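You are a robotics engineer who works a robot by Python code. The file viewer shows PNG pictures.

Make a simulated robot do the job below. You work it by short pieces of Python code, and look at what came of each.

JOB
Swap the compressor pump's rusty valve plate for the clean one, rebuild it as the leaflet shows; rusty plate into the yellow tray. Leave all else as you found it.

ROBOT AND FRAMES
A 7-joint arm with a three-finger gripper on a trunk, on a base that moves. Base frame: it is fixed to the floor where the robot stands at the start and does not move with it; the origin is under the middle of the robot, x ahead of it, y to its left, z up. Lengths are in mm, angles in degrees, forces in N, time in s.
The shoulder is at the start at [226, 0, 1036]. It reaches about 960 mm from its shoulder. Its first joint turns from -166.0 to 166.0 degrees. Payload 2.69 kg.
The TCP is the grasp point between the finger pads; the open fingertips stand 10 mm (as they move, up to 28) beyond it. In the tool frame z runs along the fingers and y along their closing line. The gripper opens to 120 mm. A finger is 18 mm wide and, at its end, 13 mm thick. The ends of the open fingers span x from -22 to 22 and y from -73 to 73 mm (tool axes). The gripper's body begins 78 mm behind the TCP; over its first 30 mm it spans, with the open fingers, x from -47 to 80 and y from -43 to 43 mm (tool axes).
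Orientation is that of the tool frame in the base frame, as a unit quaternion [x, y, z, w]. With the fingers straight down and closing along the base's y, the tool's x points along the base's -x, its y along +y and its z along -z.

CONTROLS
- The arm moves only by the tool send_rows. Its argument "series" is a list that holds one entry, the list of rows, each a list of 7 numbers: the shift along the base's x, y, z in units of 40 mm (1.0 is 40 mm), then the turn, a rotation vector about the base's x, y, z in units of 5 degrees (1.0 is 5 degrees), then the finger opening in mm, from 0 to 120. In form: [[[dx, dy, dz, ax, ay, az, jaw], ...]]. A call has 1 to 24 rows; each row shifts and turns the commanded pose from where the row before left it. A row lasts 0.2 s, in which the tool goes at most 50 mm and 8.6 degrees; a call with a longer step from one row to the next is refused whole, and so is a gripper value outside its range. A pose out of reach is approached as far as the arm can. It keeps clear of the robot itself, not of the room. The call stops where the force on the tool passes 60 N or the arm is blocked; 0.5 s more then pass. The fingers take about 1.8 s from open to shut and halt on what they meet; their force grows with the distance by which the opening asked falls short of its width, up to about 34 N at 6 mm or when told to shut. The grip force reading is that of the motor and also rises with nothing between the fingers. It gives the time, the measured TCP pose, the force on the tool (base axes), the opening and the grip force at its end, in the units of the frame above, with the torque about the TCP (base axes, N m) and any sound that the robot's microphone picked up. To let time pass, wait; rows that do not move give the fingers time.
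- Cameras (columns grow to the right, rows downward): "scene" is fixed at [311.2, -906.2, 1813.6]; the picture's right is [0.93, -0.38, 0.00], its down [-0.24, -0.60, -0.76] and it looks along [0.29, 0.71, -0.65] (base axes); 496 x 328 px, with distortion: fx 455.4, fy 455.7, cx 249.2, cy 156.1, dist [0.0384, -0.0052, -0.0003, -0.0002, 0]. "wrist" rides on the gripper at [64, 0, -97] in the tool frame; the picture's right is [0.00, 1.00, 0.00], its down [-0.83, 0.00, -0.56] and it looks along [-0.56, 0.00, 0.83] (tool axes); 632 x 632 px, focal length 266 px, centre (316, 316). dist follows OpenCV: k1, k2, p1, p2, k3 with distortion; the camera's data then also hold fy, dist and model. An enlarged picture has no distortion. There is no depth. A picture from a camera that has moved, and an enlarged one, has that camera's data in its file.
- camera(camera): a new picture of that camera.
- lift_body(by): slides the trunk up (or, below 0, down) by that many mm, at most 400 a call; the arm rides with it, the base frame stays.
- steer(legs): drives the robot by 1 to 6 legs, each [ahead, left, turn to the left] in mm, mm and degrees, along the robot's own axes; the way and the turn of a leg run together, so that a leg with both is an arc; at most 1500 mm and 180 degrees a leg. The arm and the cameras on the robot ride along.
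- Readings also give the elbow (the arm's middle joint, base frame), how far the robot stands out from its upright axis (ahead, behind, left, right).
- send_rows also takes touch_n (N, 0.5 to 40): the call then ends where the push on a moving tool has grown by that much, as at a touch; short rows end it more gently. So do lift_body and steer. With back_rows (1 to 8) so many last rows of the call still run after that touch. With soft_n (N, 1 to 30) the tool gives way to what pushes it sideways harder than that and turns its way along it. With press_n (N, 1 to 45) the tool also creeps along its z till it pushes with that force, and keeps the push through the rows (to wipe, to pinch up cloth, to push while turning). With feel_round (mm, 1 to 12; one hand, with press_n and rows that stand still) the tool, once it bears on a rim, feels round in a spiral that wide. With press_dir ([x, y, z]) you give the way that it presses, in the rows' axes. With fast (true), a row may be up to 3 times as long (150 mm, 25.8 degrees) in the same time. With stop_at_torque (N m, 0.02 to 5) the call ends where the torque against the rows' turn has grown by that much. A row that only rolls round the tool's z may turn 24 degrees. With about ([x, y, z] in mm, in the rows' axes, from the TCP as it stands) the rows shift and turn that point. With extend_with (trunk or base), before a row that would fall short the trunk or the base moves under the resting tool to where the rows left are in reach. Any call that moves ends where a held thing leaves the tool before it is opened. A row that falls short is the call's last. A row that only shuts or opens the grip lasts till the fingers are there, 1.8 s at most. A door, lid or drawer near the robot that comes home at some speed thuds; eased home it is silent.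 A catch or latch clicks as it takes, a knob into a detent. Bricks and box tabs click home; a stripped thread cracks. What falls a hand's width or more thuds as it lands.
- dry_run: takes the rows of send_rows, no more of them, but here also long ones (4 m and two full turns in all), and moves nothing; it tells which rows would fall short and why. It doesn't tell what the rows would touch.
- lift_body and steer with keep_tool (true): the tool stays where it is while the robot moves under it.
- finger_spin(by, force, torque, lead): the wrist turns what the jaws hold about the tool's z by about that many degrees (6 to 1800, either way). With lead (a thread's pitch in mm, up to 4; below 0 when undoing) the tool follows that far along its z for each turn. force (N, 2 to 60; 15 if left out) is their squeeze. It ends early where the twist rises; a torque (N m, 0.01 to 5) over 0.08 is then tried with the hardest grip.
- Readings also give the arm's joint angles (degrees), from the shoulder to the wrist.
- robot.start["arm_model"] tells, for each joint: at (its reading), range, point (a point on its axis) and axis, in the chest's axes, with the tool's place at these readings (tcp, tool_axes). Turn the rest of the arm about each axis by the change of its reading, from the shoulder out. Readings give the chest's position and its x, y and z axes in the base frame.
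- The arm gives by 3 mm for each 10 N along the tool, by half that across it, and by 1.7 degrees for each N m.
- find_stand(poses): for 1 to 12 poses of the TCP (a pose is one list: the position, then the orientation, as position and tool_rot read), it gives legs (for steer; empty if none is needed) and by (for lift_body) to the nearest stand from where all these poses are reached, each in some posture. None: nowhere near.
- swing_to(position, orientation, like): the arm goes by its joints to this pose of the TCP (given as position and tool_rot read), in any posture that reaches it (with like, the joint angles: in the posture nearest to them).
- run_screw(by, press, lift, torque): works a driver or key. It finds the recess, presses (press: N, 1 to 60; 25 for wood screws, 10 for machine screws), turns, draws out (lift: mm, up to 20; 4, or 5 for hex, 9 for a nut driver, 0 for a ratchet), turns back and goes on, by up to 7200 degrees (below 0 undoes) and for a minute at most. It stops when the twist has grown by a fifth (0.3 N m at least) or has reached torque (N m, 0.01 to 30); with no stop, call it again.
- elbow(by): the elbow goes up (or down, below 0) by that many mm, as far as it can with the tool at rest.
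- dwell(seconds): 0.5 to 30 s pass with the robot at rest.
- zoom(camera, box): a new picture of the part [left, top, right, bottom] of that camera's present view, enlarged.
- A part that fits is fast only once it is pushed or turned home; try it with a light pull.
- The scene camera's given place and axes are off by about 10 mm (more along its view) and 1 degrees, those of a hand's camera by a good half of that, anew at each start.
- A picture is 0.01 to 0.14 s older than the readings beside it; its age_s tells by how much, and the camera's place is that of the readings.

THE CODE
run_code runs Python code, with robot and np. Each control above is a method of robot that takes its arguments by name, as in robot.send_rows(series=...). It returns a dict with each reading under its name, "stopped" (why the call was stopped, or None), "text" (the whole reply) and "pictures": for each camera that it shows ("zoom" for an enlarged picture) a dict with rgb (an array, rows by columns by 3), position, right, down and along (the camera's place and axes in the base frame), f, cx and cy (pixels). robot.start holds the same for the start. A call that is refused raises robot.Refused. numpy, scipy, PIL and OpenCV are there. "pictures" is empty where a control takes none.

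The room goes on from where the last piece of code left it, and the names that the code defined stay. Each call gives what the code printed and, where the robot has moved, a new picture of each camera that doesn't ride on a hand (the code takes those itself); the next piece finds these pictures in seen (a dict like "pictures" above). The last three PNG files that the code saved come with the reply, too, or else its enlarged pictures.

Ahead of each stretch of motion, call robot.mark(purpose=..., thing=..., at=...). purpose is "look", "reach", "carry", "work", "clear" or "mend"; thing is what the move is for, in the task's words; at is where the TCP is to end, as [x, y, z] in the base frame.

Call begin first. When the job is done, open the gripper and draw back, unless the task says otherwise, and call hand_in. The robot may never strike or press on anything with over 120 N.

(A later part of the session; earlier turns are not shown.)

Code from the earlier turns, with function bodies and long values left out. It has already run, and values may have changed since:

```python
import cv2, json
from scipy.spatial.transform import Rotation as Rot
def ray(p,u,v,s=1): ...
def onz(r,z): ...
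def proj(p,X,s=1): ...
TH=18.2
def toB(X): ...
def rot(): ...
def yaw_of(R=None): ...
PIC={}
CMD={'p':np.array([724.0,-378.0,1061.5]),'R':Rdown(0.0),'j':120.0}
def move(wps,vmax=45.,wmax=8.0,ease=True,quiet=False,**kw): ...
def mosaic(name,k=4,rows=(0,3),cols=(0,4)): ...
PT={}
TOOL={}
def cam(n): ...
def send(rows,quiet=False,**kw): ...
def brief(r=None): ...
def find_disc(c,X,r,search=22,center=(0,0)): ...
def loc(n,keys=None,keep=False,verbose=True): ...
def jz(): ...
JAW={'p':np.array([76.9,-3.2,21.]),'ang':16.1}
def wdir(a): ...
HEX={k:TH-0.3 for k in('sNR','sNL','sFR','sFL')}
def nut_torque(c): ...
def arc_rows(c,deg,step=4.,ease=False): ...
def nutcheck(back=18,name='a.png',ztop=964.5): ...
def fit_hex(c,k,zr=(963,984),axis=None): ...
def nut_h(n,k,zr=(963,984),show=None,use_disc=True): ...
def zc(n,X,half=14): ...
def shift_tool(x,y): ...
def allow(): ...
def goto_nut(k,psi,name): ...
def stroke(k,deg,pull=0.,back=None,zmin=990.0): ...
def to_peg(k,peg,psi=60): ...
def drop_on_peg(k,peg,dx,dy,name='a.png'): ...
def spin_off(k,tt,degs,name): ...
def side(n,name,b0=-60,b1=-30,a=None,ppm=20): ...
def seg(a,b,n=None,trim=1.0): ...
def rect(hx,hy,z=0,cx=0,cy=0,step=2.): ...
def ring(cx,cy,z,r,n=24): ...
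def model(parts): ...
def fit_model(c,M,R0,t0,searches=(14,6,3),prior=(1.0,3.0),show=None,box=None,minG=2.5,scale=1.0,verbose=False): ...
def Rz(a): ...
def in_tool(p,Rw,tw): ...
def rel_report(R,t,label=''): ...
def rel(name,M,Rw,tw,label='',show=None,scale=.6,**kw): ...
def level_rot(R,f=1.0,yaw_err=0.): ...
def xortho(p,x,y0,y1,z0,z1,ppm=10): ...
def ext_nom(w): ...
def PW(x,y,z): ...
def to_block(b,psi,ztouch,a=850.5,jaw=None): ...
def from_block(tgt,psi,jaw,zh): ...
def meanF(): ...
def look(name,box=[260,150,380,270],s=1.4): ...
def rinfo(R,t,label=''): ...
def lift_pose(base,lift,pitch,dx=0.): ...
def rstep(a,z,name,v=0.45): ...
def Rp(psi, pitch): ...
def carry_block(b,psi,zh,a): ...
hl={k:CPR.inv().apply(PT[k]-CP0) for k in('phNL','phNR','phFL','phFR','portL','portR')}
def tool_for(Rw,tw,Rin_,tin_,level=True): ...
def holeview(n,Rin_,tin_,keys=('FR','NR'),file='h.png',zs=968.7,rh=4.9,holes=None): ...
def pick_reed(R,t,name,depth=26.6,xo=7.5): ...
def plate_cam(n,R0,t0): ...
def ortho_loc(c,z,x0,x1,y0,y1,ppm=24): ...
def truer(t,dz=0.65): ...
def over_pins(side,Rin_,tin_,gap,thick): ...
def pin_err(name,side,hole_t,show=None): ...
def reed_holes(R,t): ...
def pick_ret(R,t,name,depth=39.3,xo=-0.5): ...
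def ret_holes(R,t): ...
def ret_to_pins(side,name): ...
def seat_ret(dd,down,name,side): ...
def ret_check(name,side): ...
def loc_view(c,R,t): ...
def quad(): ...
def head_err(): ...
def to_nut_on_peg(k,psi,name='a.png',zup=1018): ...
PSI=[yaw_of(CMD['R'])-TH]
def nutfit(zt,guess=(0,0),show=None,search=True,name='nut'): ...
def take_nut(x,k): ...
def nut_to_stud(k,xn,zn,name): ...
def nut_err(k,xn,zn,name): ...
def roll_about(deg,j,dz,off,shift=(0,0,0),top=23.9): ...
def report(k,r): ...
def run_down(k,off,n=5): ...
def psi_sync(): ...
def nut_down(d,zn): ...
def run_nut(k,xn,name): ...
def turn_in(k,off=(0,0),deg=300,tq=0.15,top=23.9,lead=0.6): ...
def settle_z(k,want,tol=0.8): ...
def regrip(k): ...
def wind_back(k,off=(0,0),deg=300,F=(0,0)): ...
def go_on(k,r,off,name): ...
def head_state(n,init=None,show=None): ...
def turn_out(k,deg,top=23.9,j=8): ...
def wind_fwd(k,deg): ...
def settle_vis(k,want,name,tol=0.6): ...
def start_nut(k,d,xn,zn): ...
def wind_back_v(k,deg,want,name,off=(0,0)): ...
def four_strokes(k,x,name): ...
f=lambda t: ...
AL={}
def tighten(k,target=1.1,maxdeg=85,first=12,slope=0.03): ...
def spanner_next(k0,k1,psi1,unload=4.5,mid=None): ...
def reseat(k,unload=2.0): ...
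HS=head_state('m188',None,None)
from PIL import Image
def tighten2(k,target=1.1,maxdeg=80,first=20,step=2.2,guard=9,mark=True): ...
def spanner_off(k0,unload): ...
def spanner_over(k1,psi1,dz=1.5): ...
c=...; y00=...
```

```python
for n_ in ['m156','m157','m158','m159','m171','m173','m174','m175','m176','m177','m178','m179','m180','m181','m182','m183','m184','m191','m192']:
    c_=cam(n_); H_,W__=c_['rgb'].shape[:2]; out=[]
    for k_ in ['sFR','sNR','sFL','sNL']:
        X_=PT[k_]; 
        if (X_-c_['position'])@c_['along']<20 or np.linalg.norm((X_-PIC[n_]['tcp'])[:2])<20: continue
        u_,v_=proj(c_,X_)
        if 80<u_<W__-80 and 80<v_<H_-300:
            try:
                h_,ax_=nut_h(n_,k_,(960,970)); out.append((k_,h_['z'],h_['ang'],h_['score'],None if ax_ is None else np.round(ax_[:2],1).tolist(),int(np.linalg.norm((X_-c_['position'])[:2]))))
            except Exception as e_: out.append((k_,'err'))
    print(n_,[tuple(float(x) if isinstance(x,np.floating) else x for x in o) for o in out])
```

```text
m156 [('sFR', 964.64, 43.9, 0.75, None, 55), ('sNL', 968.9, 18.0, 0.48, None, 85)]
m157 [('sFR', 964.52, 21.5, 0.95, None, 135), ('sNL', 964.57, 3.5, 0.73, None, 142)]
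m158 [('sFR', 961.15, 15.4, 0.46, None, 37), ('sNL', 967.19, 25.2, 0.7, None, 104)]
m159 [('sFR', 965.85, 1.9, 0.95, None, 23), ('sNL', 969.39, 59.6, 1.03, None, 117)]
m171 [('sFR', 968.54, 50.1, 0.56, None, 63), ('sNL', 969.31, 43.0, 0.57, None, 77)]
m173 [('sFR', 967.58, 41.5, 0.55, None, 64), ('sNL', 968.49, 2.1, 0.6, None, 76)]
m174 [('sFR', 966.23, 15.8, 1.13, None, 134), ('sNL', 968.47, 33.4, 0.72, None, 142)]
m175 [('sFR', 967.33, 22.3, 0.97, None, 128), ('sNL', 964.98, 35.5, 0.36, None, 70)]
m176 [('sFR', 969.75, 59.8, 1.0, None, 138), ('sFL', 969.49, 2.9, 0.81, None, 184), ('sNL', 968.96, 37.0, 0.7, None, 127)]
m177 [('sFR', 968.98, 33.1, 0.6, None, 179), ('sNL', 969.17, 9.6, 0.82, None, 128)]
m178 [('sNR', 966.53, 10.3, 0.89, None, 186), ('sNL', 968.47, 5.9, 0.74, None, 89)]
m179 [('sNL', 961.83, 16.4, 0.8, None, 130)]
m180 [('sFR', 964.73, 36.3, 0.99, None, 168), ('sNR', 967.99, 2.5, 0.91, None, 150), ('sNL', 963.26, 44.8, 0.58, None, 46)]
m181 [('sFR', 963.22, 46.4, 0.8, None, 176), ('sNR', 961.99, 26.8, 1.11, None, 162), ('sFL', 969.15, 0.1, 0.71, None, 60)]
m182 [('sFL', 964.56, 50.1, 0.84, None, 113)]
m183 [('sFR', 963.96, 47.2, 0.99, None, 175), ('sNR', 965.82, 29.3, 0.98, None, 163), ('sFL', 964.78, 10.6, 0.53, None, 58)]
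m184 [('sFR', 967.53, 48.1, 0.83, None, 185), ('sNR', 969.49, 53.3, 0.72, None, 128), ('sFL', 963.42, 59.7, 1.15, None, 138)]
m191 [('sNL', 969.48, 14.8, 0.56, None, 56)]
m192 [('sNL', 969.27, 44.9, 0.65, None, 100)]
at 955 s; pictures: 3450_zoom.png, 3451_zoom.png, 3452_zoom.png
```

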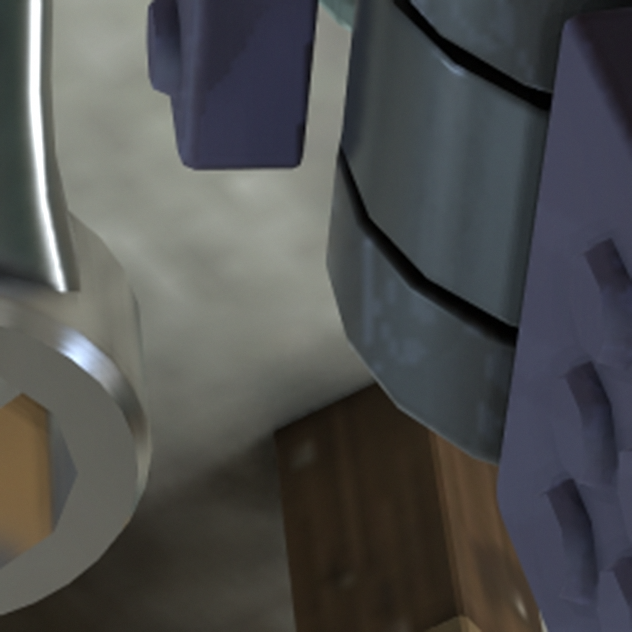

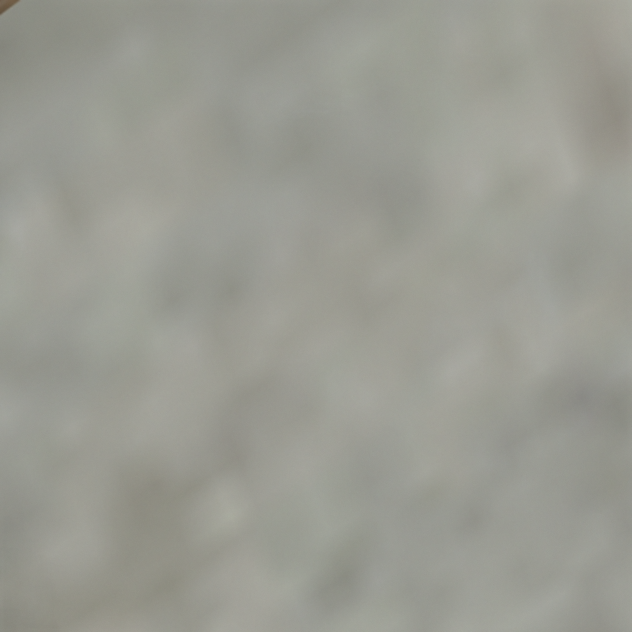

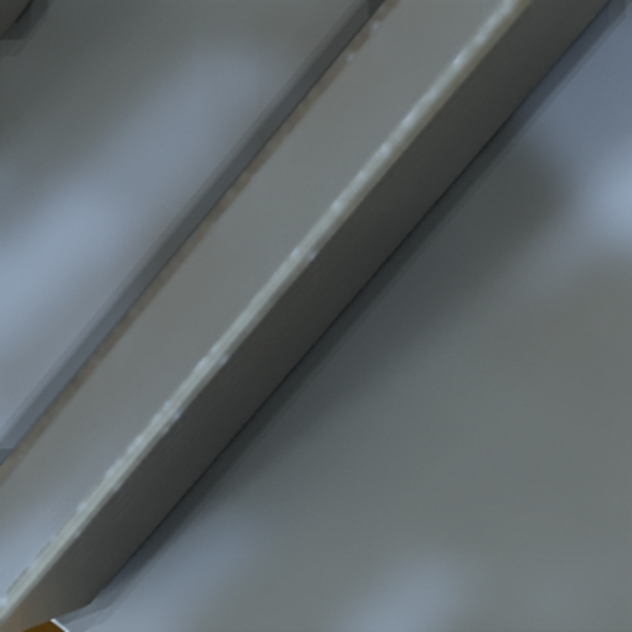

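```python
from PIL import ImageDraw
def stored_crop(n,X,half=15,out=420):
    c=cam(n); u,v=proj(c,X); h=c['f']/((X-c['position'])@c['along'])*half; s=out/(2*h)
    M=np.array([[s,0,-(u-h)*s+ (s-1)*.5],[0,s,-(v-h)*s+(s-1)*.5]]); im=cv2.warpAffine(c['rgb'],M,(out,out),flags=cv2.INTER_CUBIC)
    c2=dict(c); c2.update(rgb=im,f=c['f']*s,cx=(c['cx']-(u-h))*s,cy=(c['cy']-(v-h))*s); return c2
def nut_old(n,k,zr=(960,969)):
    c=stored_crop(n,PT[k]-[0,0,5],17,340); ax=None
    o=find_disc(c,PT[k],2.8,search=16)
    if o and o[1]>0.4: ax=onz(ray(c,*o[0]),PT[k][2])
    h=fit_hex(c,k,zr,axis=ax); X=PT[k] if ax is None else ax
    I=Image.fromarray(c['rgb']); d=ImageDraw.Draw(I)
    V=np.array([X+np.r_[h['d'],0]+7.45*wdir(TH+h['ang']+60*i) for i in range(7)]); V[:,2]=h['z']
    for q in proj(c,V): d.ellipse([q[0]-2,q[1]-2,q[0]+2,q[1]+2],outline=(255,0,255))
    q=proj(c,X); d.ellipse([q[0]-2,q[1]-2,q[0]+2,q[1]+2],outline=(255,0,0)); d.text((3,3),'%s %s z%.2f a%.1f s%.2f'%(n,k,h['z'],h['ang'],h['score']),fill=(0,255,255))
    return h,I
tiles=[]
for n_ in ['m157','m174','m176','m178','m180','m181','m182','m184','m191','m192']:
    c_=cam(n_); H_,W__=c_['rgb'].shape[:2]
    for k_ in ['sFR','sNR','sFL','sNL']:
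        X_=PT[k_]
        if (X_-c_['position'])@c_['along']<20 or np.linalg.norm((X_-PIC[n_]['tcp'])[:2])<20: continue
        u_,v_=proj(c_,X_)
        if 60<u_<W__-60 and 60<v_<H_-500:
            try: h_,I_=nut_old(n_,k_); tiles.append(I_)
            except Exception as e_: print(n_,k_,e_)
W_=Image.new('RGB',(340*5,340*((len(tiles)+4)//5)))
for i_,I_ in enumerate(tiles): W_.paste(I_,((i_%5)*340,(i_//5)*340))
W_.save('a.png')
```

```text
at 955 s; pictures: a.png
```

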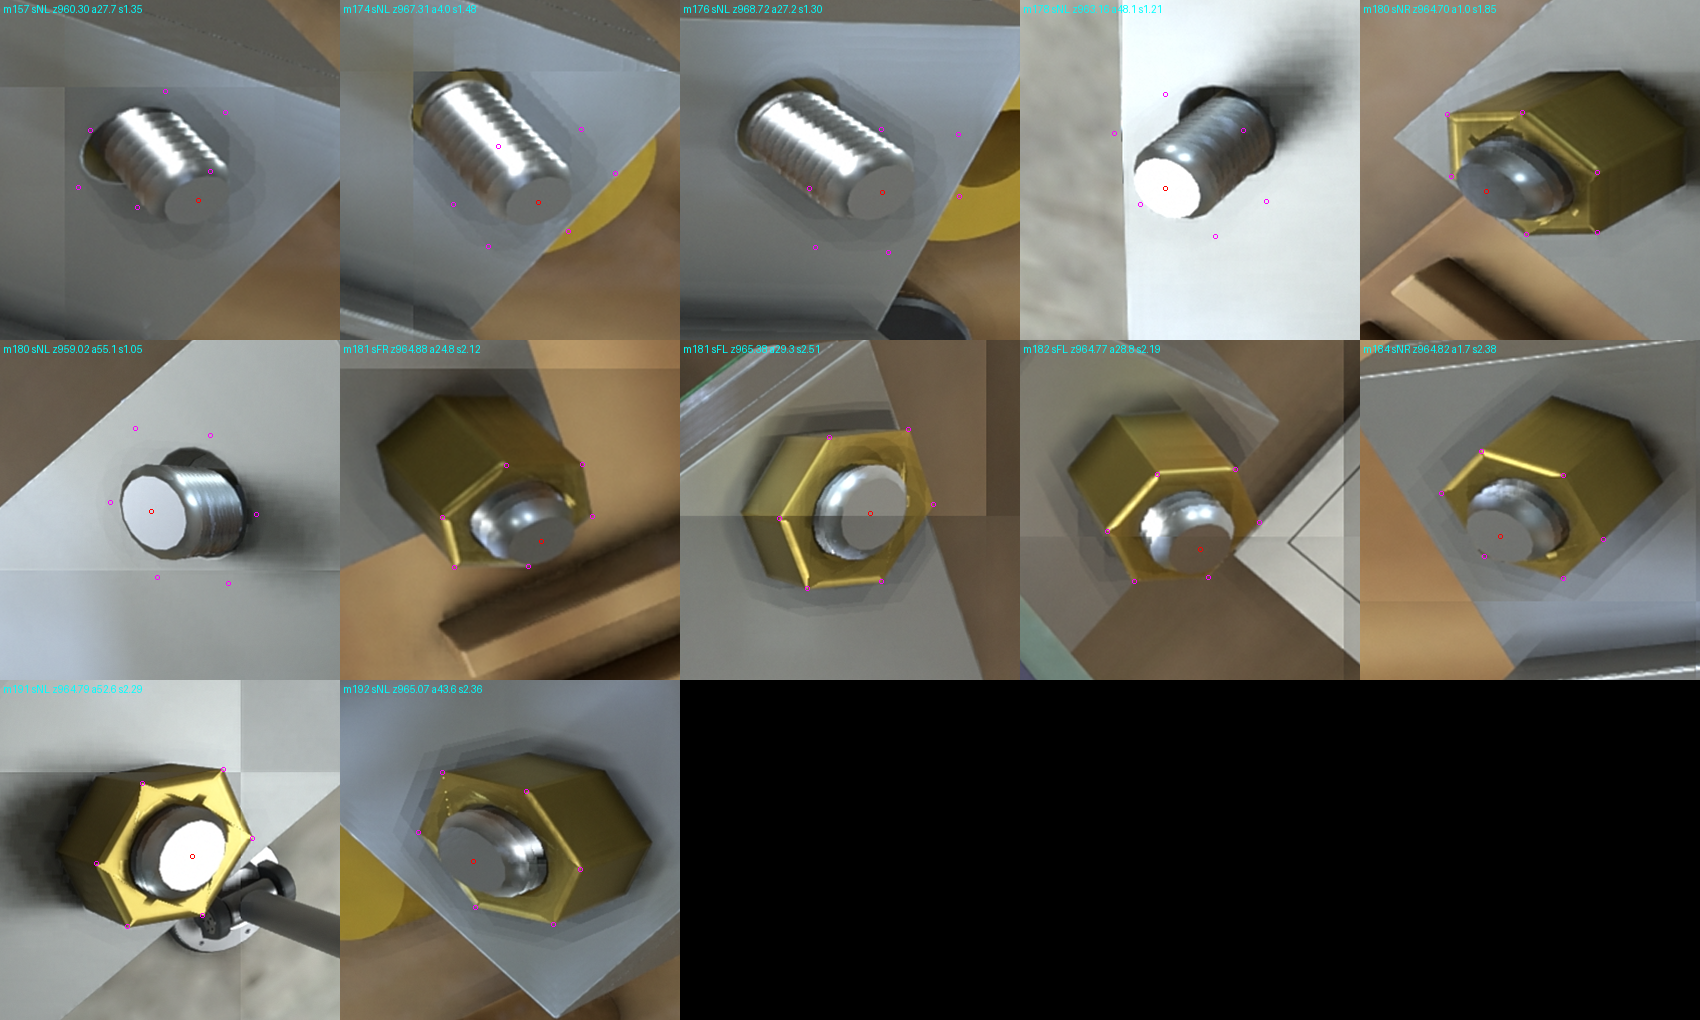

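```python
R_,t_=HS; print({q:round(float((t_+R_.apply(hl['ph'+q]))[2]),2) for q in('NL','NR','FL','FR')})
tiles=[]
for n_ in ['m156','m157','m158','m159','m160','m161','m163','m167','m169','m171','m173','m174','m175']:
    c_=cam(n_); H_,W__=c_['rgb'].shape[:2]; k_='sFR'; X_=PT[k_]
    if (X_-c_['position'])@c_['along']<20: continue
    u_,v_=proj(c_,X_)
    if 30<u_<W__-30 and 30<v_<H_-100:
        try: h_,I_=nut_old(n_,k_,(958,969)); tiles.append(I_); print(n_,h_)
        except Exception as e_: print(n_,k_,e_)
W_=Image.new('RGB',(340*5,340*((len(tiles)+4)//5)))
for i_,I_ in enumerate(tiles): W_.paste(I_,((i_%5)*340,(i_//5)*340))
W_.save('a.png')
```

```text
{'NL': 957.2, 'NR': 947.02, 'FL': 957.26, 'FR': 945.12}
m156 {'z': np.float64(963.71), 'ang': np.float64(30.4), 'd': [0.04, 0.07], 'score': np.float64(2.34)}
m157 {'z': np.float64(960.24), 'ang': np.float64(58.3), 'd': [0.02, 0.1], 'score': np.float64(1.05)}
m158 {'z': np.float64(964.61), 'ang': np.float64(39.0), 'd': [-0.18, 0.23], 'score': np.float64(2.46)}
m159 {'z': np.float64(964.32), 'ang': np.float64(39.8), 'd': [-0.14, -0.03], 'score': np.float64(2.48)}
m160 {'z': np.float64(963.98), 'ang': np.float64(41.6), 'd': [0.12, -0.13], 'score': np.float64(2.06)}
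m161 {'z': np.float64(960.6), 'ang': np.float64(55.7), 'd': [-0.03, 0.06], 'score': np.float64(1.39)}
m163 {'z': np.float64(964.08), 'ang': np.float64(41.5), 'd': [-0.01, 0.05], 'score': np.float64(2.01)}
m167 {'z': np.float64(964.36), 'ang': np.float64(53.1), 'd': [-0.27, 0.03], 'score': np.float64(2.13)}
m169 {'z': np.float64(964.8), 'ang': np.float64(16.4), 'd': [0.33, 0.35], 'score': np.float64(2.15)}
m171 {'z': np.float64(965.11), 'ang': np.float64(24.7), 'd': [-0.18, 0.04], 'score': np.float64(2.32)}
m173 {'z': np.float64(964.95), 'ang': np.float64(24.3), 'd': [-0.08, -0.06], 'score': np.float64(2.33)}
m174 {'z': np.float64(966.07), 'ang': np.float64(59.7), 'd': [-0.12, 0.14], 'score': np.float64(1.2)}
m175 {'z': np.float64(968.51), 'ang': np.float64(59.7), 'd': [-0.05, -0.17], 'score': np.float64(0.85)}
at 955 s; pictures: a.png
```

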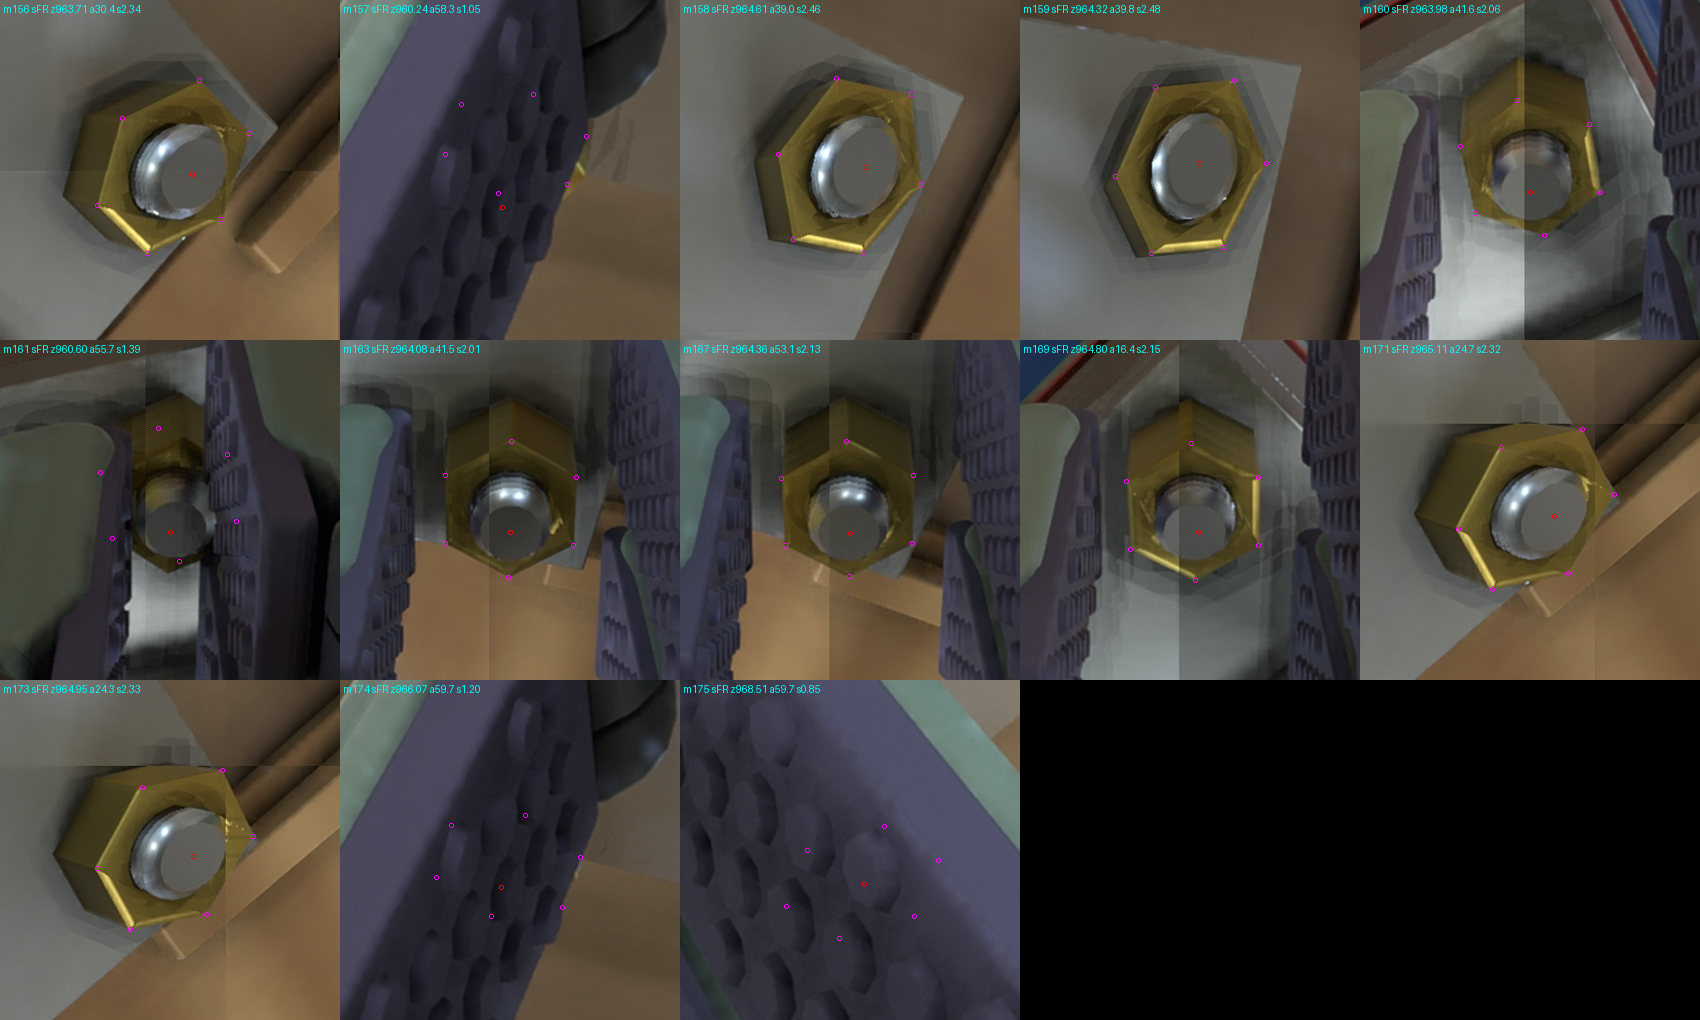

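```python
c=CMD['p']+CMD['R'].apply(JAW['p']); psi_sync(); print(PSI,toB(c))
robot.mark(purpose='mend',thing='nut (back off to seat it afresh)',at=(c+Rot.from_euler('z',72,degrees=True).apply(CMD['p']-c)).tolist())
print(robot.dry_run(series=[arc_rows(c,72,4)])['text'])
for dg in (18,24,30):
    r=send(arc_rows(c,dg,4.0),quiet=True); psi_sync()
    print('psi %.1f (meas %.1f) T nut %.2f'%(PSI[0],(yaw_of(rot())-TH)%360,nut_torque(c)),toB(r['wrist_force']),r['torque'],r['stopped'],[l for l in r['text'].split('\n') if 'heard' in l or 'sound' in l or 'short' in l])
    if r['stopped'] or np.linalg.norm(r['wrist_force'])>12: break
zz=nutcheck(0); brief()
```

```text
[np.float64(143.270950639297)] [ 785.1 -125.2  960.3]
every row is in reach
psi 161.3 (meas 160.2) T nut -0.17 [ 2.6  5.7 -0.1] [0.06, -0.01, 0.3] None []
psi 185.3 (meas 184.3) T nut -0.01 [-1.4  3.1 -0.9] [0.03, 0.05, 0.24] None []
psi 215.3 (meas 213.8) T nut -0.02 [-0.3 -0.  -0.1] [0.01, -0.01, 0.0] None []
t 959.9 B [ 723.9 -174.1  981.2] yaw -128.05 tilt -0.03 0.23 F(B) [-0.3 -0.  -0.1] T [0.01, -0.01, 0.0] w 13.6 gf 33.3 stop None
    ['stops so far: 1, the hardest at 62 N']
at 960 s; pictures: scene, a.png
```

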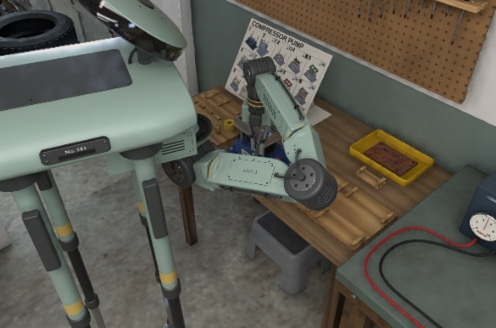

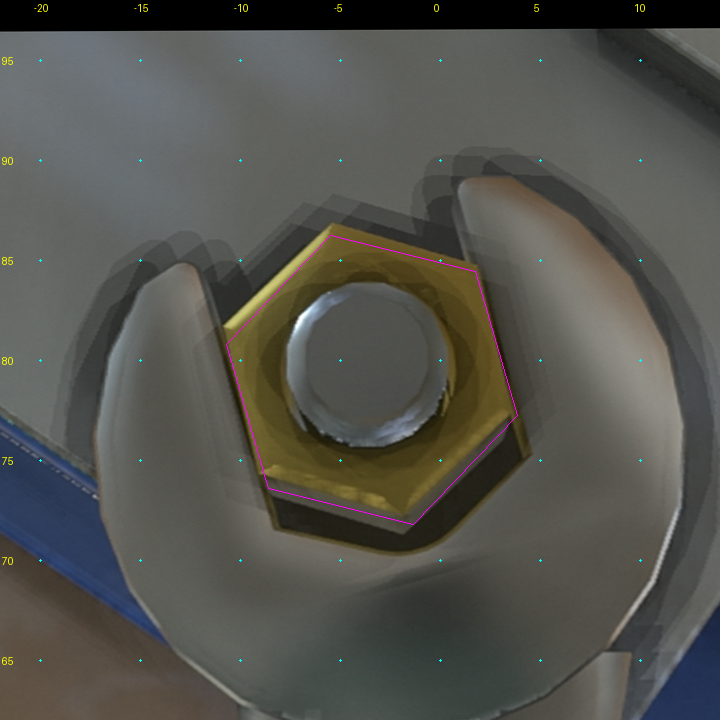

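```python
c=CMD['p']+CMD['R'].apply(JAW['p']+[0.4,0,0])
robot.mark(purpose='work',thing='nut (tighten with the spanner)',at=(c+Rot.from_euler('z',-72,degrees=True).apply(CMD['p']-c)).tolist())
for dg,stp in ((36,4),(20,3),(11,2.2)):
    r=send(arc_rows(c,-dg,stp),quiet=True,touch_n=9); psi_sync(); T=nut_torque(c)
    print('psi %.1f (meas %.1f) T nut %.2f'%(PSI[0],(yaw_of(rot())-TH)%360,T),toB(r['wrist_force']),r['torque'],r['stopped'],[l for l in r['text'].split('\n') if 'heard' in l or 'sound' in l or 'short' in l])
    if r['stopped'] or T>1.0: break
zz=nutcheck(0); brief()
```

```text
psi 179.3 (meas 178.4) T nut 0.04 [ 0.3  2.8 -0.3] [0.06, 0.0, 0.25] None []
psi 159.3 (meas 158.2) T nut 0.23 [-1.9  1.4 -1.5] [-0.12, 0.08, 0.28] None []
psi 148.3 (meas 147.3) T nut 0.32 [1.3 1.6 0.6] [0.01, 0.02, 0.47] None []
t 965.5 B [717.6 -87.6 981. ] yaw 165.52 tilt 0.41 0.06 F(B) [1.3 1.6 0.6] T [0.01, 0.02, 0.47] w 13.6 gf 33.9 stop None
    ['stops so far: 1, the hardest at 62 N']
at 965 s; pictures: scene, a.png
```

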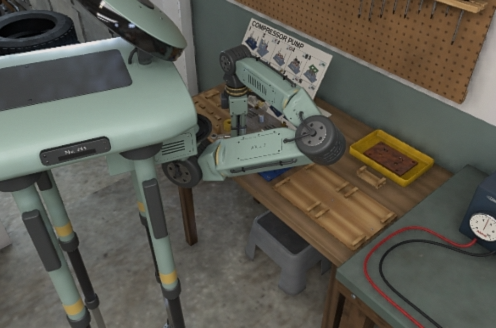

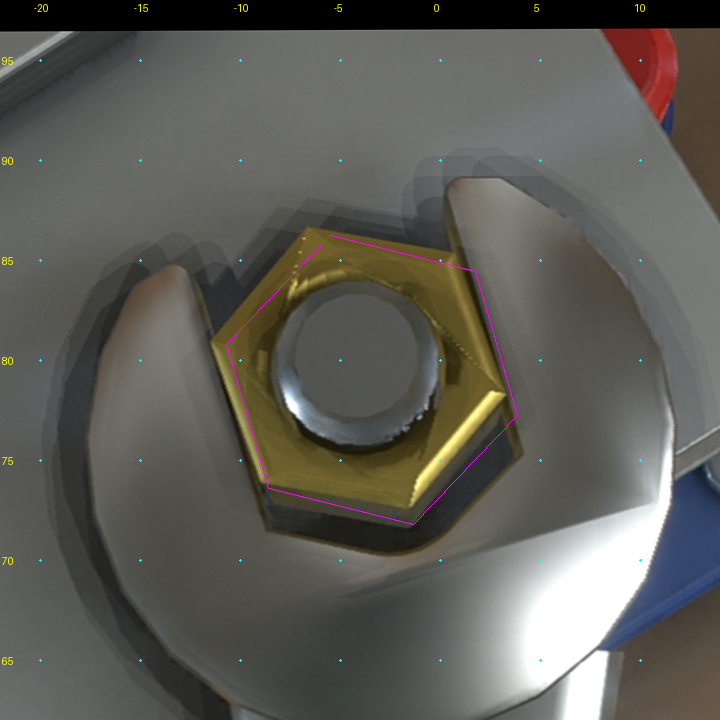

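```python
r=send(arc_rows(c,-8,1.35),quiet=True,touch_n=8); psi_sync(); T=nut_torque(c)
print('psi %.1f (meas %.1f) T nut %.2f'%(PSI[0],(yaw_of(rot())-TH)%360,T),toB(r['wrist_force']),r['torque'],r['stopped'],[l for l in r['text'].split('\n') if 'heard' in l or 'sound' in l or 'short' in l])
zz=nutcheck(0); brief()
```

```text
psi 142.8 (meas 142.8) T nut 0.95 [-3.5 -3.6  0.6] [-0.03, 0.03, 0.57] stopped in row 6: the force on the tool changed by as much as was asked; the commanded pose now lies on the row's line, as far along as the tool got []
t 967.3 B [720.9 -82.  980.8] yaw 161.00 tilt 0.14 -0.46 F(B) [-3.5 -3.6  0.6] T [-0.03, 0.03, 0.57] w 14.0 gf 34.6 stop stopped in row 6: the force on the tool changed by as much as was asked; the commanded pose now lies on the row's line, as far along as the tool got
    ['stops so far: 1, the hardest at 62 N']
at 967 s; pictures: scene, a.png
```

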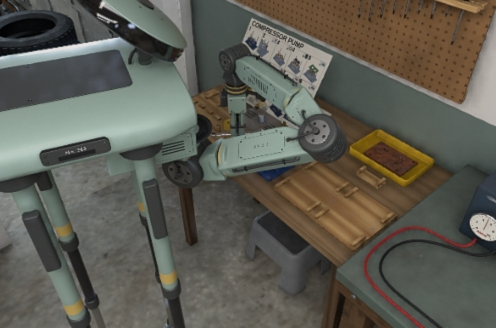

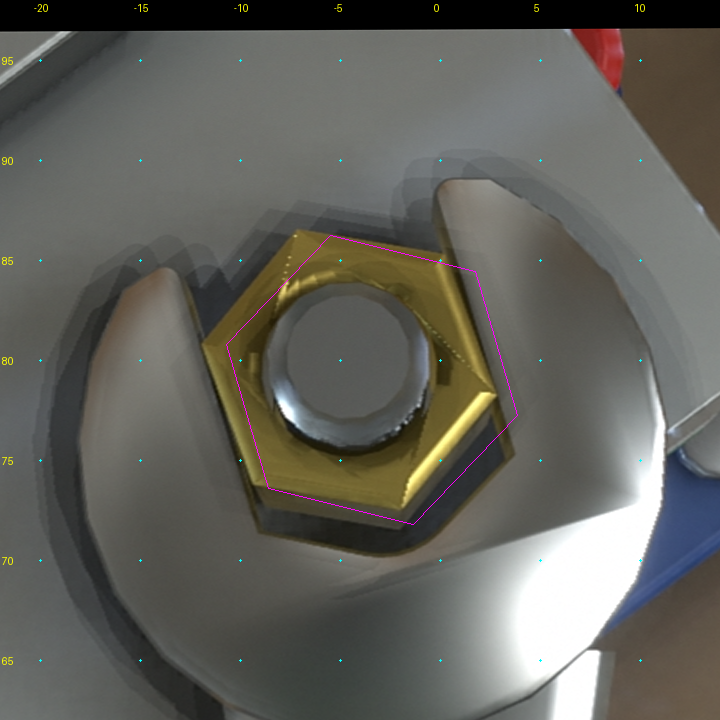

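```python
print({k:round(PT[k][2],2) for k in ['sFR','sNR','sFL','sNL']})
tiles=[]
for n_ in ['m%d'%i for i in list(range(4,30))+list(range(177,193))]:
    if n_ not in PIC: continue
    c_=cam(n_); H_,W__=c_['rgb'].shape[:2]
    for k_ in ['sFR','sNR','sFL','sNL']:
        X_=PT[k_]; D=X_-c_['position']
        if D@c_['along']<20 or np.linalg.norm(D)>260: continue
        an=np.degrees(np.arctan2(np.linalg.norm(D[:2]),-D[2]))
        u_,v_=proj(c_,X_)
        if an>22 and 60<u_<W__-60 and 60<v_<H_-350:
            try:
                h_,I_=nut_old(n_,k_,(962.5,967))
                if h_['score']>1.7: tiles.append(I_); print(n_,k_,'view %.0f'%an,'prot %.2f'%(PT[k_][2]-h_['z']),'z',h_['z'],'ang',h_['ang'],h_['d'],h_['score'])
            except Exception as e_: pass
W_=Image.new('RGB',(340*6,340*((len(tiles)+5)//6)))
for i_,I_ in enumerate(tiles): W_.paste(I_,((i_%6)*340,(i_//6)*340))
W_.save('a.png')
```

```text
{'sFR': np.float64(968.7), 'sNR': np.float64(968.67), 'sFL': np.float64(968.66), 'sNL': np.float64(968.61)}
m4 sNR view 23 prot 3.62 z 965.05 ang 59.5 [-0.08, 0.07] 2.59
m4 sNL view 26 prot 4.08 z 964.53 ang 59.3 [0.18, 0.01] 2.54
m5 sFR view 46 prot 3.85 z 964.85 ang 59.4 [0.01, 0.12] 2.34
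m5 sNR view 41 prot 3.84 z 964.83 ang 59.1 [0.02, 0.21] 1.93
m7 sNR view 25 prot 4.10 z 964.57 ang 59.5 [0.02, -0.14] 2.55
m7 sNL view 26 prot 4.20 z 964.41 ang 59.7 [0.05, 0.09] 2.63
m9 sFR view 53 prot 4.05 z 964.65 ang 59.8 [-0.07, -0.0] 2.06
m9 sNR view 42 prot 3.89 z 964.78 ang 59.6 [0.06, 0.25] 2.35
m9 sFL view 46 prot 3.72 z 964.94 ang 59.1 [-0.12, -0.04] 2.57
m9 sNL view 25 prot 3.25 z 965.36 ang 59.6 [-0.2, -0.09] 2.43
m10 sNR view 47 prot 4.04 z 964.63 ang 0.1 [0.02, 0.12] 2.29
m10 sNL view 28 prot 3.27 z 965.34 ang 59.7 [-0.23, -0.13] 2.48
m11 sNR view 46 prot 3.85 z 964.82 ang 59.1 [-0.05, -0.01] 2.25
m11 sNL view 28 prot 3.90 z 964.71 ang 0.4 [-0.01, 0.03] 2.21
m12 sFR view 54 prot 4.23 z 964.47 ang 59.0 [0.14, -0.2] 1.88
m12 sNR view 41 prot 3.87 z 964.8 ang 0.4 [-0.15, -0.02] 2.4
m12 sNL view 28 prot 3.78 z 964.83 ang 59.6 [0.01, -0.04] 2.24
m20 sFR view 25 prot 4.17 z 964.53 ang 33.8 [0.03, 0.07] 2.39
m20 sFL view 52 prot 3.56 z 965.1 ang 36.1 [-0.16, -0.03] 1.81
m20 sNL view 49 prot 3.74 z 964.87 ang 39.0 [0.15, -0.11] 2.36
m21 sFR view 27 prot 4.05 z 964.65 ang 33.4 [0.04, -0.02] 2.38
m21 sNR view 23 prot 3.42 z 965.25 ang 37.5 [0.46, 0.18] 2.5
m21 sFL view 55 prot 3.54 z 965.12 ang 37.8 [0.14, -0.15] 1.88
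m21 sNL view 52 prot 3.86 z 964.75 ang 41.0 [-0.09, -0.07] 2.12
m22 sNR view 28 prot 3.45 z 965.22 ang 37.9 [0.2, -0.08] 2.59
m22 sNL view 53 prot 3.61 z 965.0 ang 38.9 [0.08, -0.04] 2.35
m23 sFR view 26 prot 3.04 z 965.66 ang 42.5 [-0.12, 0.05] 2.17
m23 sFL view 52 prot 3.75 z 964.91 ang 37.6 [-0.05, 0.02] 2.24
m23 sNL view 48 prot 3.96 z 964.65 ang 39.8 [0.02, 0.1] 1.99
m24 sFR view 27 prot 2.99 z 965.71 ang 42.3 [-0.09, 0.41] 2.08
m24 sNR view 32 prot 3.73 z 964.94 ang 37.1 [0.19, 0.22] 2.5
m25 sFR view 26 prot 3.27 z 965.43 ang 42.2 [0.05, -0.25] 2.31
m25 sNR view 45 prot 3.67 z 965.0 ang 38.1 [0.05, 0.12] 2.5
m25 sFL view 38 prot 3.34 z 965.32 ang 37.5 [0.19, -0.13] 1.89
m25 sNL view 49 prot 3.62 z 964.99 ang 40.8 [0.18, 0.04] 1.77
m26 sNR view 45 prot 3.86 z 964.81 ang 37.7 [-0.01, 0.07] 2.51
m26 sFL view 37 prot 3.66 z 965.0 ang 38.0 [0.06, -0.2] 1.91
m26 sNL view 48 prot 3.62 z 964.99 ang 40.0 [0.16, -0.04] 1.8
m28 sNR view 24 prot 3.66 z 965.01 ang 36.8 [0.52, 0.28] 2.17
m29 sNR view 26 prot 1.71 z 966.96 ang 30.0 [-0.26, -0.16] 1.75
m29 sNL view 33 prot 3.57 z 965.04 ang 39.3 [0.22, -0.08] 2.43
m178 sFL view 27 prot 3.16 z 965.5 ang 46.6 [-0.02, 0.06] 2.19
m179 sFL view 27 prot 2.72 z 965.94 ang 45.9 [-0.07, 0.26] 2.5
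m180 sFR view 54 prot 3.73 z 964.97 ang 25.2 [0.01, 0.15] 2.05
m180 sNR view 51 prot 3.97 z 964.7 ang 1.0 [0.12, 0.24] 1.85
m180 sFL view 27 prot 4.23 z 964.43 ang 30.5 [0.23, -0.15] 2.04
m181 sFR view 52 prot 3.82 z 964.88 ang 24.8 [0.0, 0.0] 2.12
m181 sFL view 23 prot 3.28 z 965.38 ang 29.3 [-0.05, -0.02] 2.51
m182 sFL view 42 prot 3.89 z 964.77 ang 28.8 [-0.08, -0.0] 2.19
m182 sNL view 26 prot 3.07 z 965.54 ang 54.7 [-0.03, -0.03] 2.22
m183 sFR view 55 prot 3.66 z 965.04 ang 24.7 [-0.07, 0.09] 2.09
m183 sFL view 25 prot 3.72 z 964.94 ang 29.3 [0.01, 0.27] 2.44
m183 sNL view 26 prot 4.04 z 964.57 ang 54.2 [0.03, -0.24] 2.42
m184 sNR view 46 prot 3.85 z 964.82 ang 1.7 [0.05, -0.07] 2.38
m184 sNL view 27 prot 4.09 z 964.52 ang 53.1 [0.19, -0.03] 2.17
m191 sNL view 26 prot 3.82 z 964.79 ang 52.6 [0.08, 0.13] 2.29
m192 sNL view 41 prot 3.54 z 965.07 ang 43.6 [0.15, -0.2] 2.36
at 967 s; pictures: none, as the robot has not moved
```

```python
psi_sync(); print(toB(c),toB(CMD['p']+CMD['R'].apply([79.4,-3.4,21])))
c=0.5*(c+CMD['p']+CMD['R'].apply([79.4,-3.4,21]))
robot.mark(purpose='mend',thing='nut (back off to level the head)',at=(c+Rot.from_euler('z',72,degrees=True).apply(CMD['p']-c)).tolist())
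rows=arc_rows(c,74.5,5.0)
r=send(rows); psi_sync(); print('psi %.1f (meas %.1f) T nut %.2f'%(PSI[0],(yaw_of(rot())-TH)%360,nut_torque(c)))
zz=nutcheck(0)
```

```text
[ 785.4 -125.   960.3] [ 784.6 -126.1  960.3]
t 970.8 B [ 726.  -177.5  980.8] yaw -124.97 tilt 0.43 0.19 F(B) [-1.7  1.4  1.1] T [0.06, -0.01, 0.16] w 13.5 gf 34.0 stop None
    ['stops so far: 1, the hardest at 62 N']
    meas-cmd(B) [ 1.7 -0.6 -0.5] cmdB [ 724.3 -176.9  981.3] q [61.1, 101.6, -53.4, 142.9, 126.5, -100.9, -145.9] elb [ 586.1 -498.  1129.7]
psi 217.3 (meas 216.8) T nut -0.01
at 971 s; pictures: scene, a.png
```

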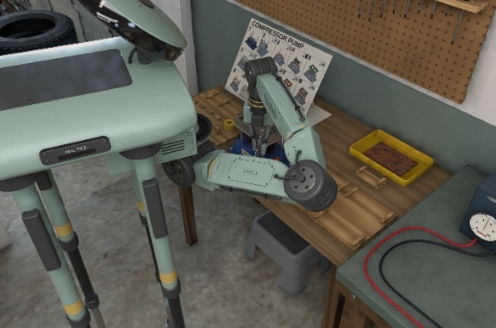

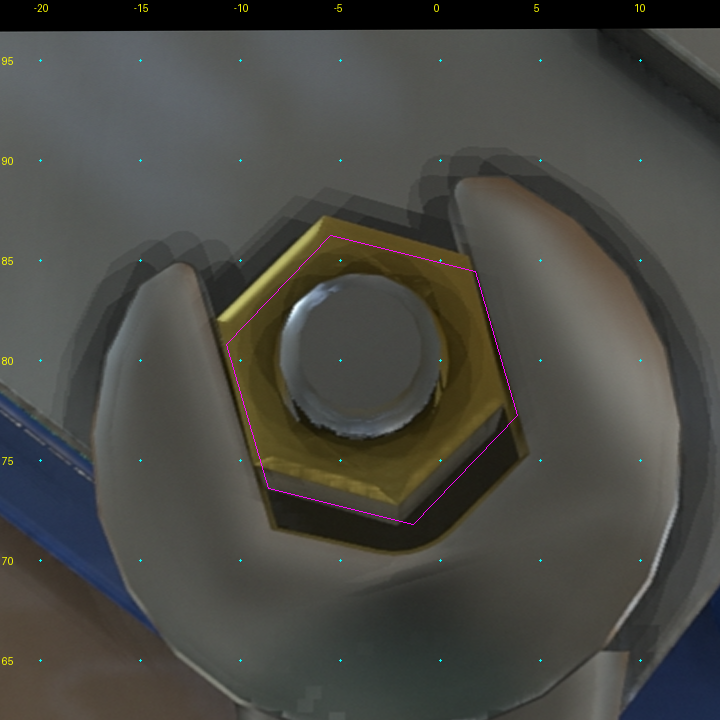

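```python
shift_=CMD['R'].apply([0,-0.4,0]); 
psi_sync(); AL['sNR']=TH+PSI[0]+180+JAW['ang']-1.5
p0=CMD['p']-16*wdir(AL['sNR'])+shift_
robot.mark(purpose='clear',thing='nut (spanner off)',at=p0.tolist())
r=move([(p0,None,None,7)],ease=False); HEX['sNR']=51.3
zz=nutcheck(16.5,'b.png')
if np.linalg.norm(r['wrist_force'])<5: zz=spanner_over('sFL',24.3-JAW['ang']-0.6)
```

```text
t 971.6 B [ 716.6 -191.   980.4] yaw -125.33 tilt 0.32 0.17 F(B) [-0.1 -0.6 -1.2] T [0.01, -0.01, -0.02] w 13.5 gf 34.0 stop None
    ['stops so far: 1, the hardest at 62 N']
    meas-cmd(B) [ 2.4 -1.8 -0.9] cmdB [ 714.2 -189.2  981.3] q [63.8, 99.7, -51.7, 143.9, 127.1, -102.6, -146.9] elb [ 567.5 -503.8 1115.8]
32 every row is in reach [957.8  13.  981.3]
t 978.8 B [960.9  12.3 981. ] yaw 24.82 tilt -0.43 0.27 F(B) [-0.1 -0.6 -1.3] T [0.01, 0.02, 0.05] w 13.5 gf 33.6 stop None
    ['stops so far: 1, the hardest at 62 N']
    meas-cmd(B) [ 3.1 -0.7 -0.3] cmdB [957.8  13.  981.3] q [13.0, 111.1, -81.4, 96.1, 112.5, -95.7, 61.0] elb [ 796.3 -304.1 1167.2]
at 979 s; pictures: scene, b.png, a.png
```

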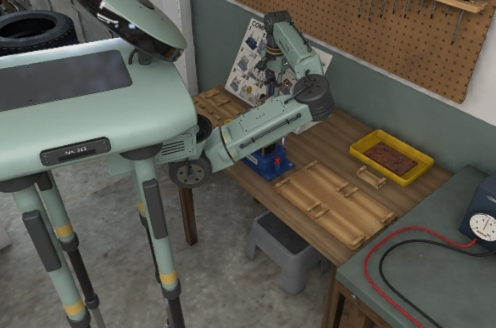

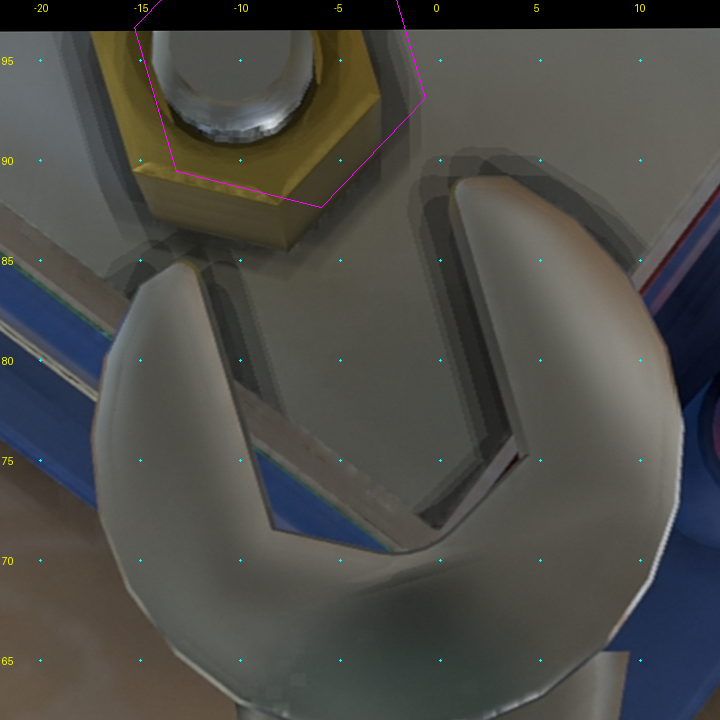

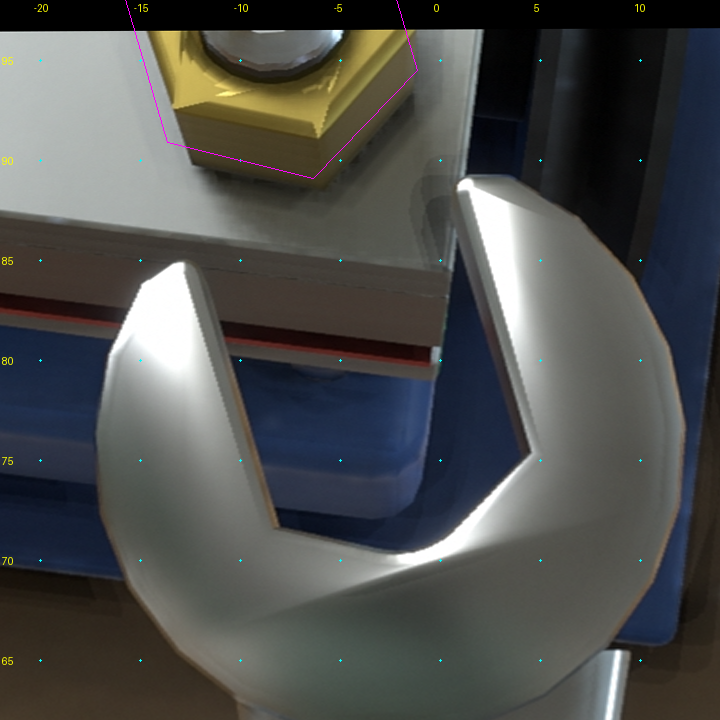

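```python
mosaic('m193'); loc('m193')
a=np.radians(-JAW['ang']); d=np.array([np.cos(a),np.sin(a),0])
cn=CMD['p']+CMD['R'].apply(JAW['p']+18*d+[1.95,-0.1,0]); Rn=Rot.from_euler('z',2.5,degrees=True)*CMD['R']
p1=cn-Rn.apply(JAW['p']+15*d); p2=cn-Rn.apply(JAW['p'])
r=move([(p1,Rn),(p2,Rn)],vmax=4.8,ease=False,touch_n=8); psi_sync()
zz=nutcheck(0,'b.png')
if not r['stopped'] and np.linalg.norm(r['wrist_force'])<5:
    c=CMD['p']+CMD['R'].apply(JAW['p'])
    robot.mark(purpose='mend',thing='nut (undo to seat it afresh)',at=(c+Rot.from_euler('z',105,degrees=True).apply(CMD['p']-c)).tolist())
    for dg,stp in ((12,2.5),(33,5),(60,6)):
        r=send(arc_rows(c,dg,stp),quiet=True); psi_sync()
        print('psi %.1f (meas %.1f) T nut %.2f'%(PSI[0],(yaw_of(rot())-TH)%360,nut_torque(c)),toB(r['wrist_force']),r['torque'],r['stopped'],[l for l in r['text'].split('\n') if 'heard' in l or 'sound' in l or 'short' in l])
        if r['stopped'] or abs(nut_torque(c))>1.6: break
    zz=nutcheck(0)
```

```text
no landmarks
t 980.2 B [939.7   7.9 981.9] yaw 27.54 tilt -0.33 0.14 F(B) [ 0.1 -0.7 -0.1] T [0.03, 0.0, 0.04] w 13.5 gf 34.3 stop None
    ['stops so far: 1, the hardest at 62 N']
    meas-cmd(B) [ 1.  -0.9  0.6] cmdB [938.7   8.8 981.3] q [15.3, 111.6, -80.2, 100.6, 113.5, -94.9, 60.7] elb [ 787.8 -318.3 1168.2]
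psi 22.0 (meas 20.4) T nut -0.85 [-0.5 -5.8 -1.8] [-0.07, -0.11, -0.43] None []
psi 55.0 (meas 53.8) T nut -0.38 [ 0.5 -2.7 -2.9] [0.11, -0.05, -0.22] None []
psi 115.0 (meas 114.4) T nut -0.02 [ 0.3  0.6 -0.8] [0.03, 0.02, 0.02] None []
at 986 s; pictures: scene, b.png, a.png
```

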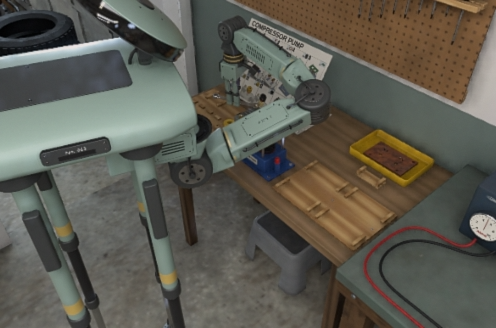

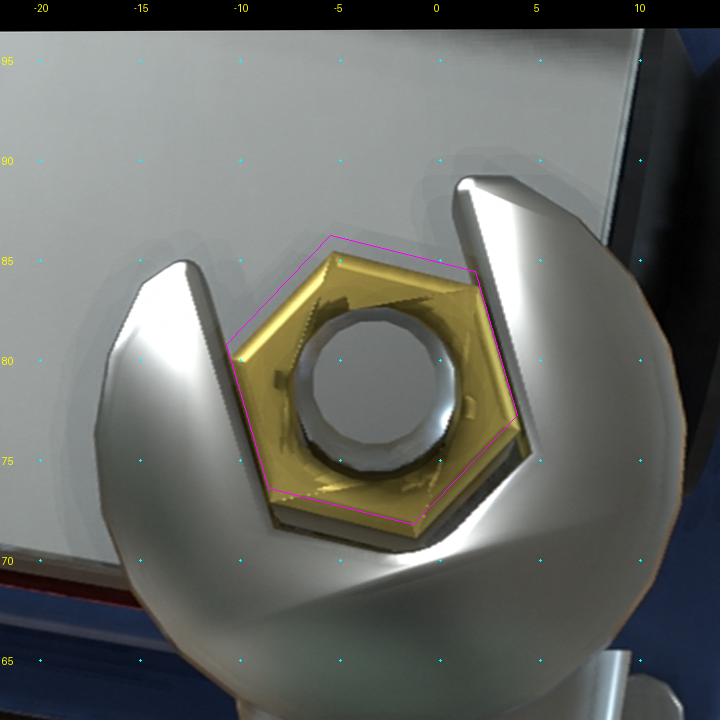

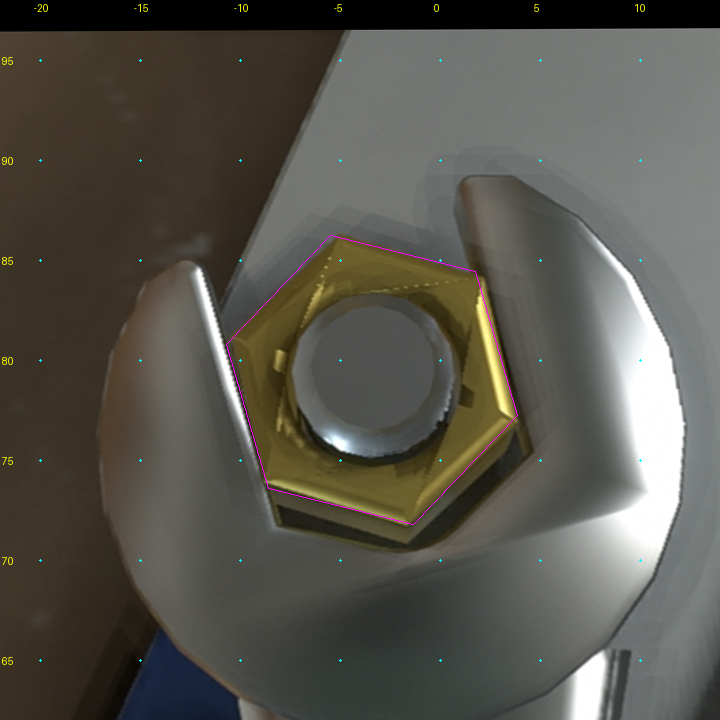

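```python
robot.mark(purpose='work',thing='nut (tighten with the spanner)',at=(c+Rot.from_euler('z',-140,degrees=True).apply(CMD['p']-c)).tolist())
def tstep(dg,stp,guard=9):
    r=send(arc_rows(c,-dg,stp),quiet=True,touch_n=guard) if guard else send(arc_rows(c,-dg,stp),quiet=True); psi_sync(); T=nut_torque(c)
    print('psi %.1f (meas %.1f) T nut %.2f'%(PSI[0],(yaw_of(rot())-TH+90)%360-90,T),toB(r['wrist_force']),r['torque'],'w',r['grip_width'],r['stopped'],[l for l in r['text'].split('\n') if 'heard' in l or 'sound' in l or 'short' in l])
    return T,r['stopped']
T,st_=tstep(62,5.2,None)
if T<0.6 and not st_: T,st_=tstep(23,3.3)
zz=nutcheck(0)
```

```text
psi 53.0 (meas 52.4) T nut 0.21 [1.3 1.7 1.2] [-0.1, 0.06, 0.22] w 13.5 None []
psi 30.0 (meas 29.9) T nut 0.69 [0.8 4.3 0.6] [-0.07, 0.0, 0.43] w 13.5 None []
at 990 s; pictures: scene, a.png
```

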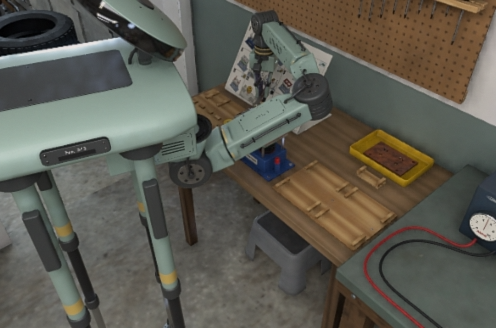

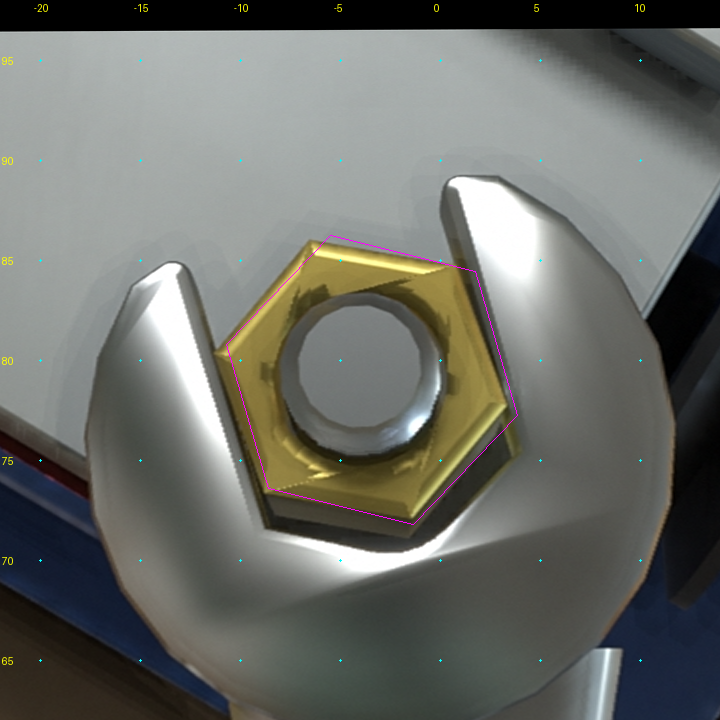

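```python
mosaic('m194'); Image.fromarray(PIC['m194']['rgb']).resize((1264,948),Image.LANCZOS).save('b.png')
Image.fromarray(PIC['m2']['rgb']).resize((1264,948),Image.LANCZOS).save('a.png')
Image.fromarray(PIC['m3']['rgb']).resize((1264,948),Image.LANCZOS).save('c.png')
```

```text
at 990 s; pictures: b.png, a.png, c.png
```

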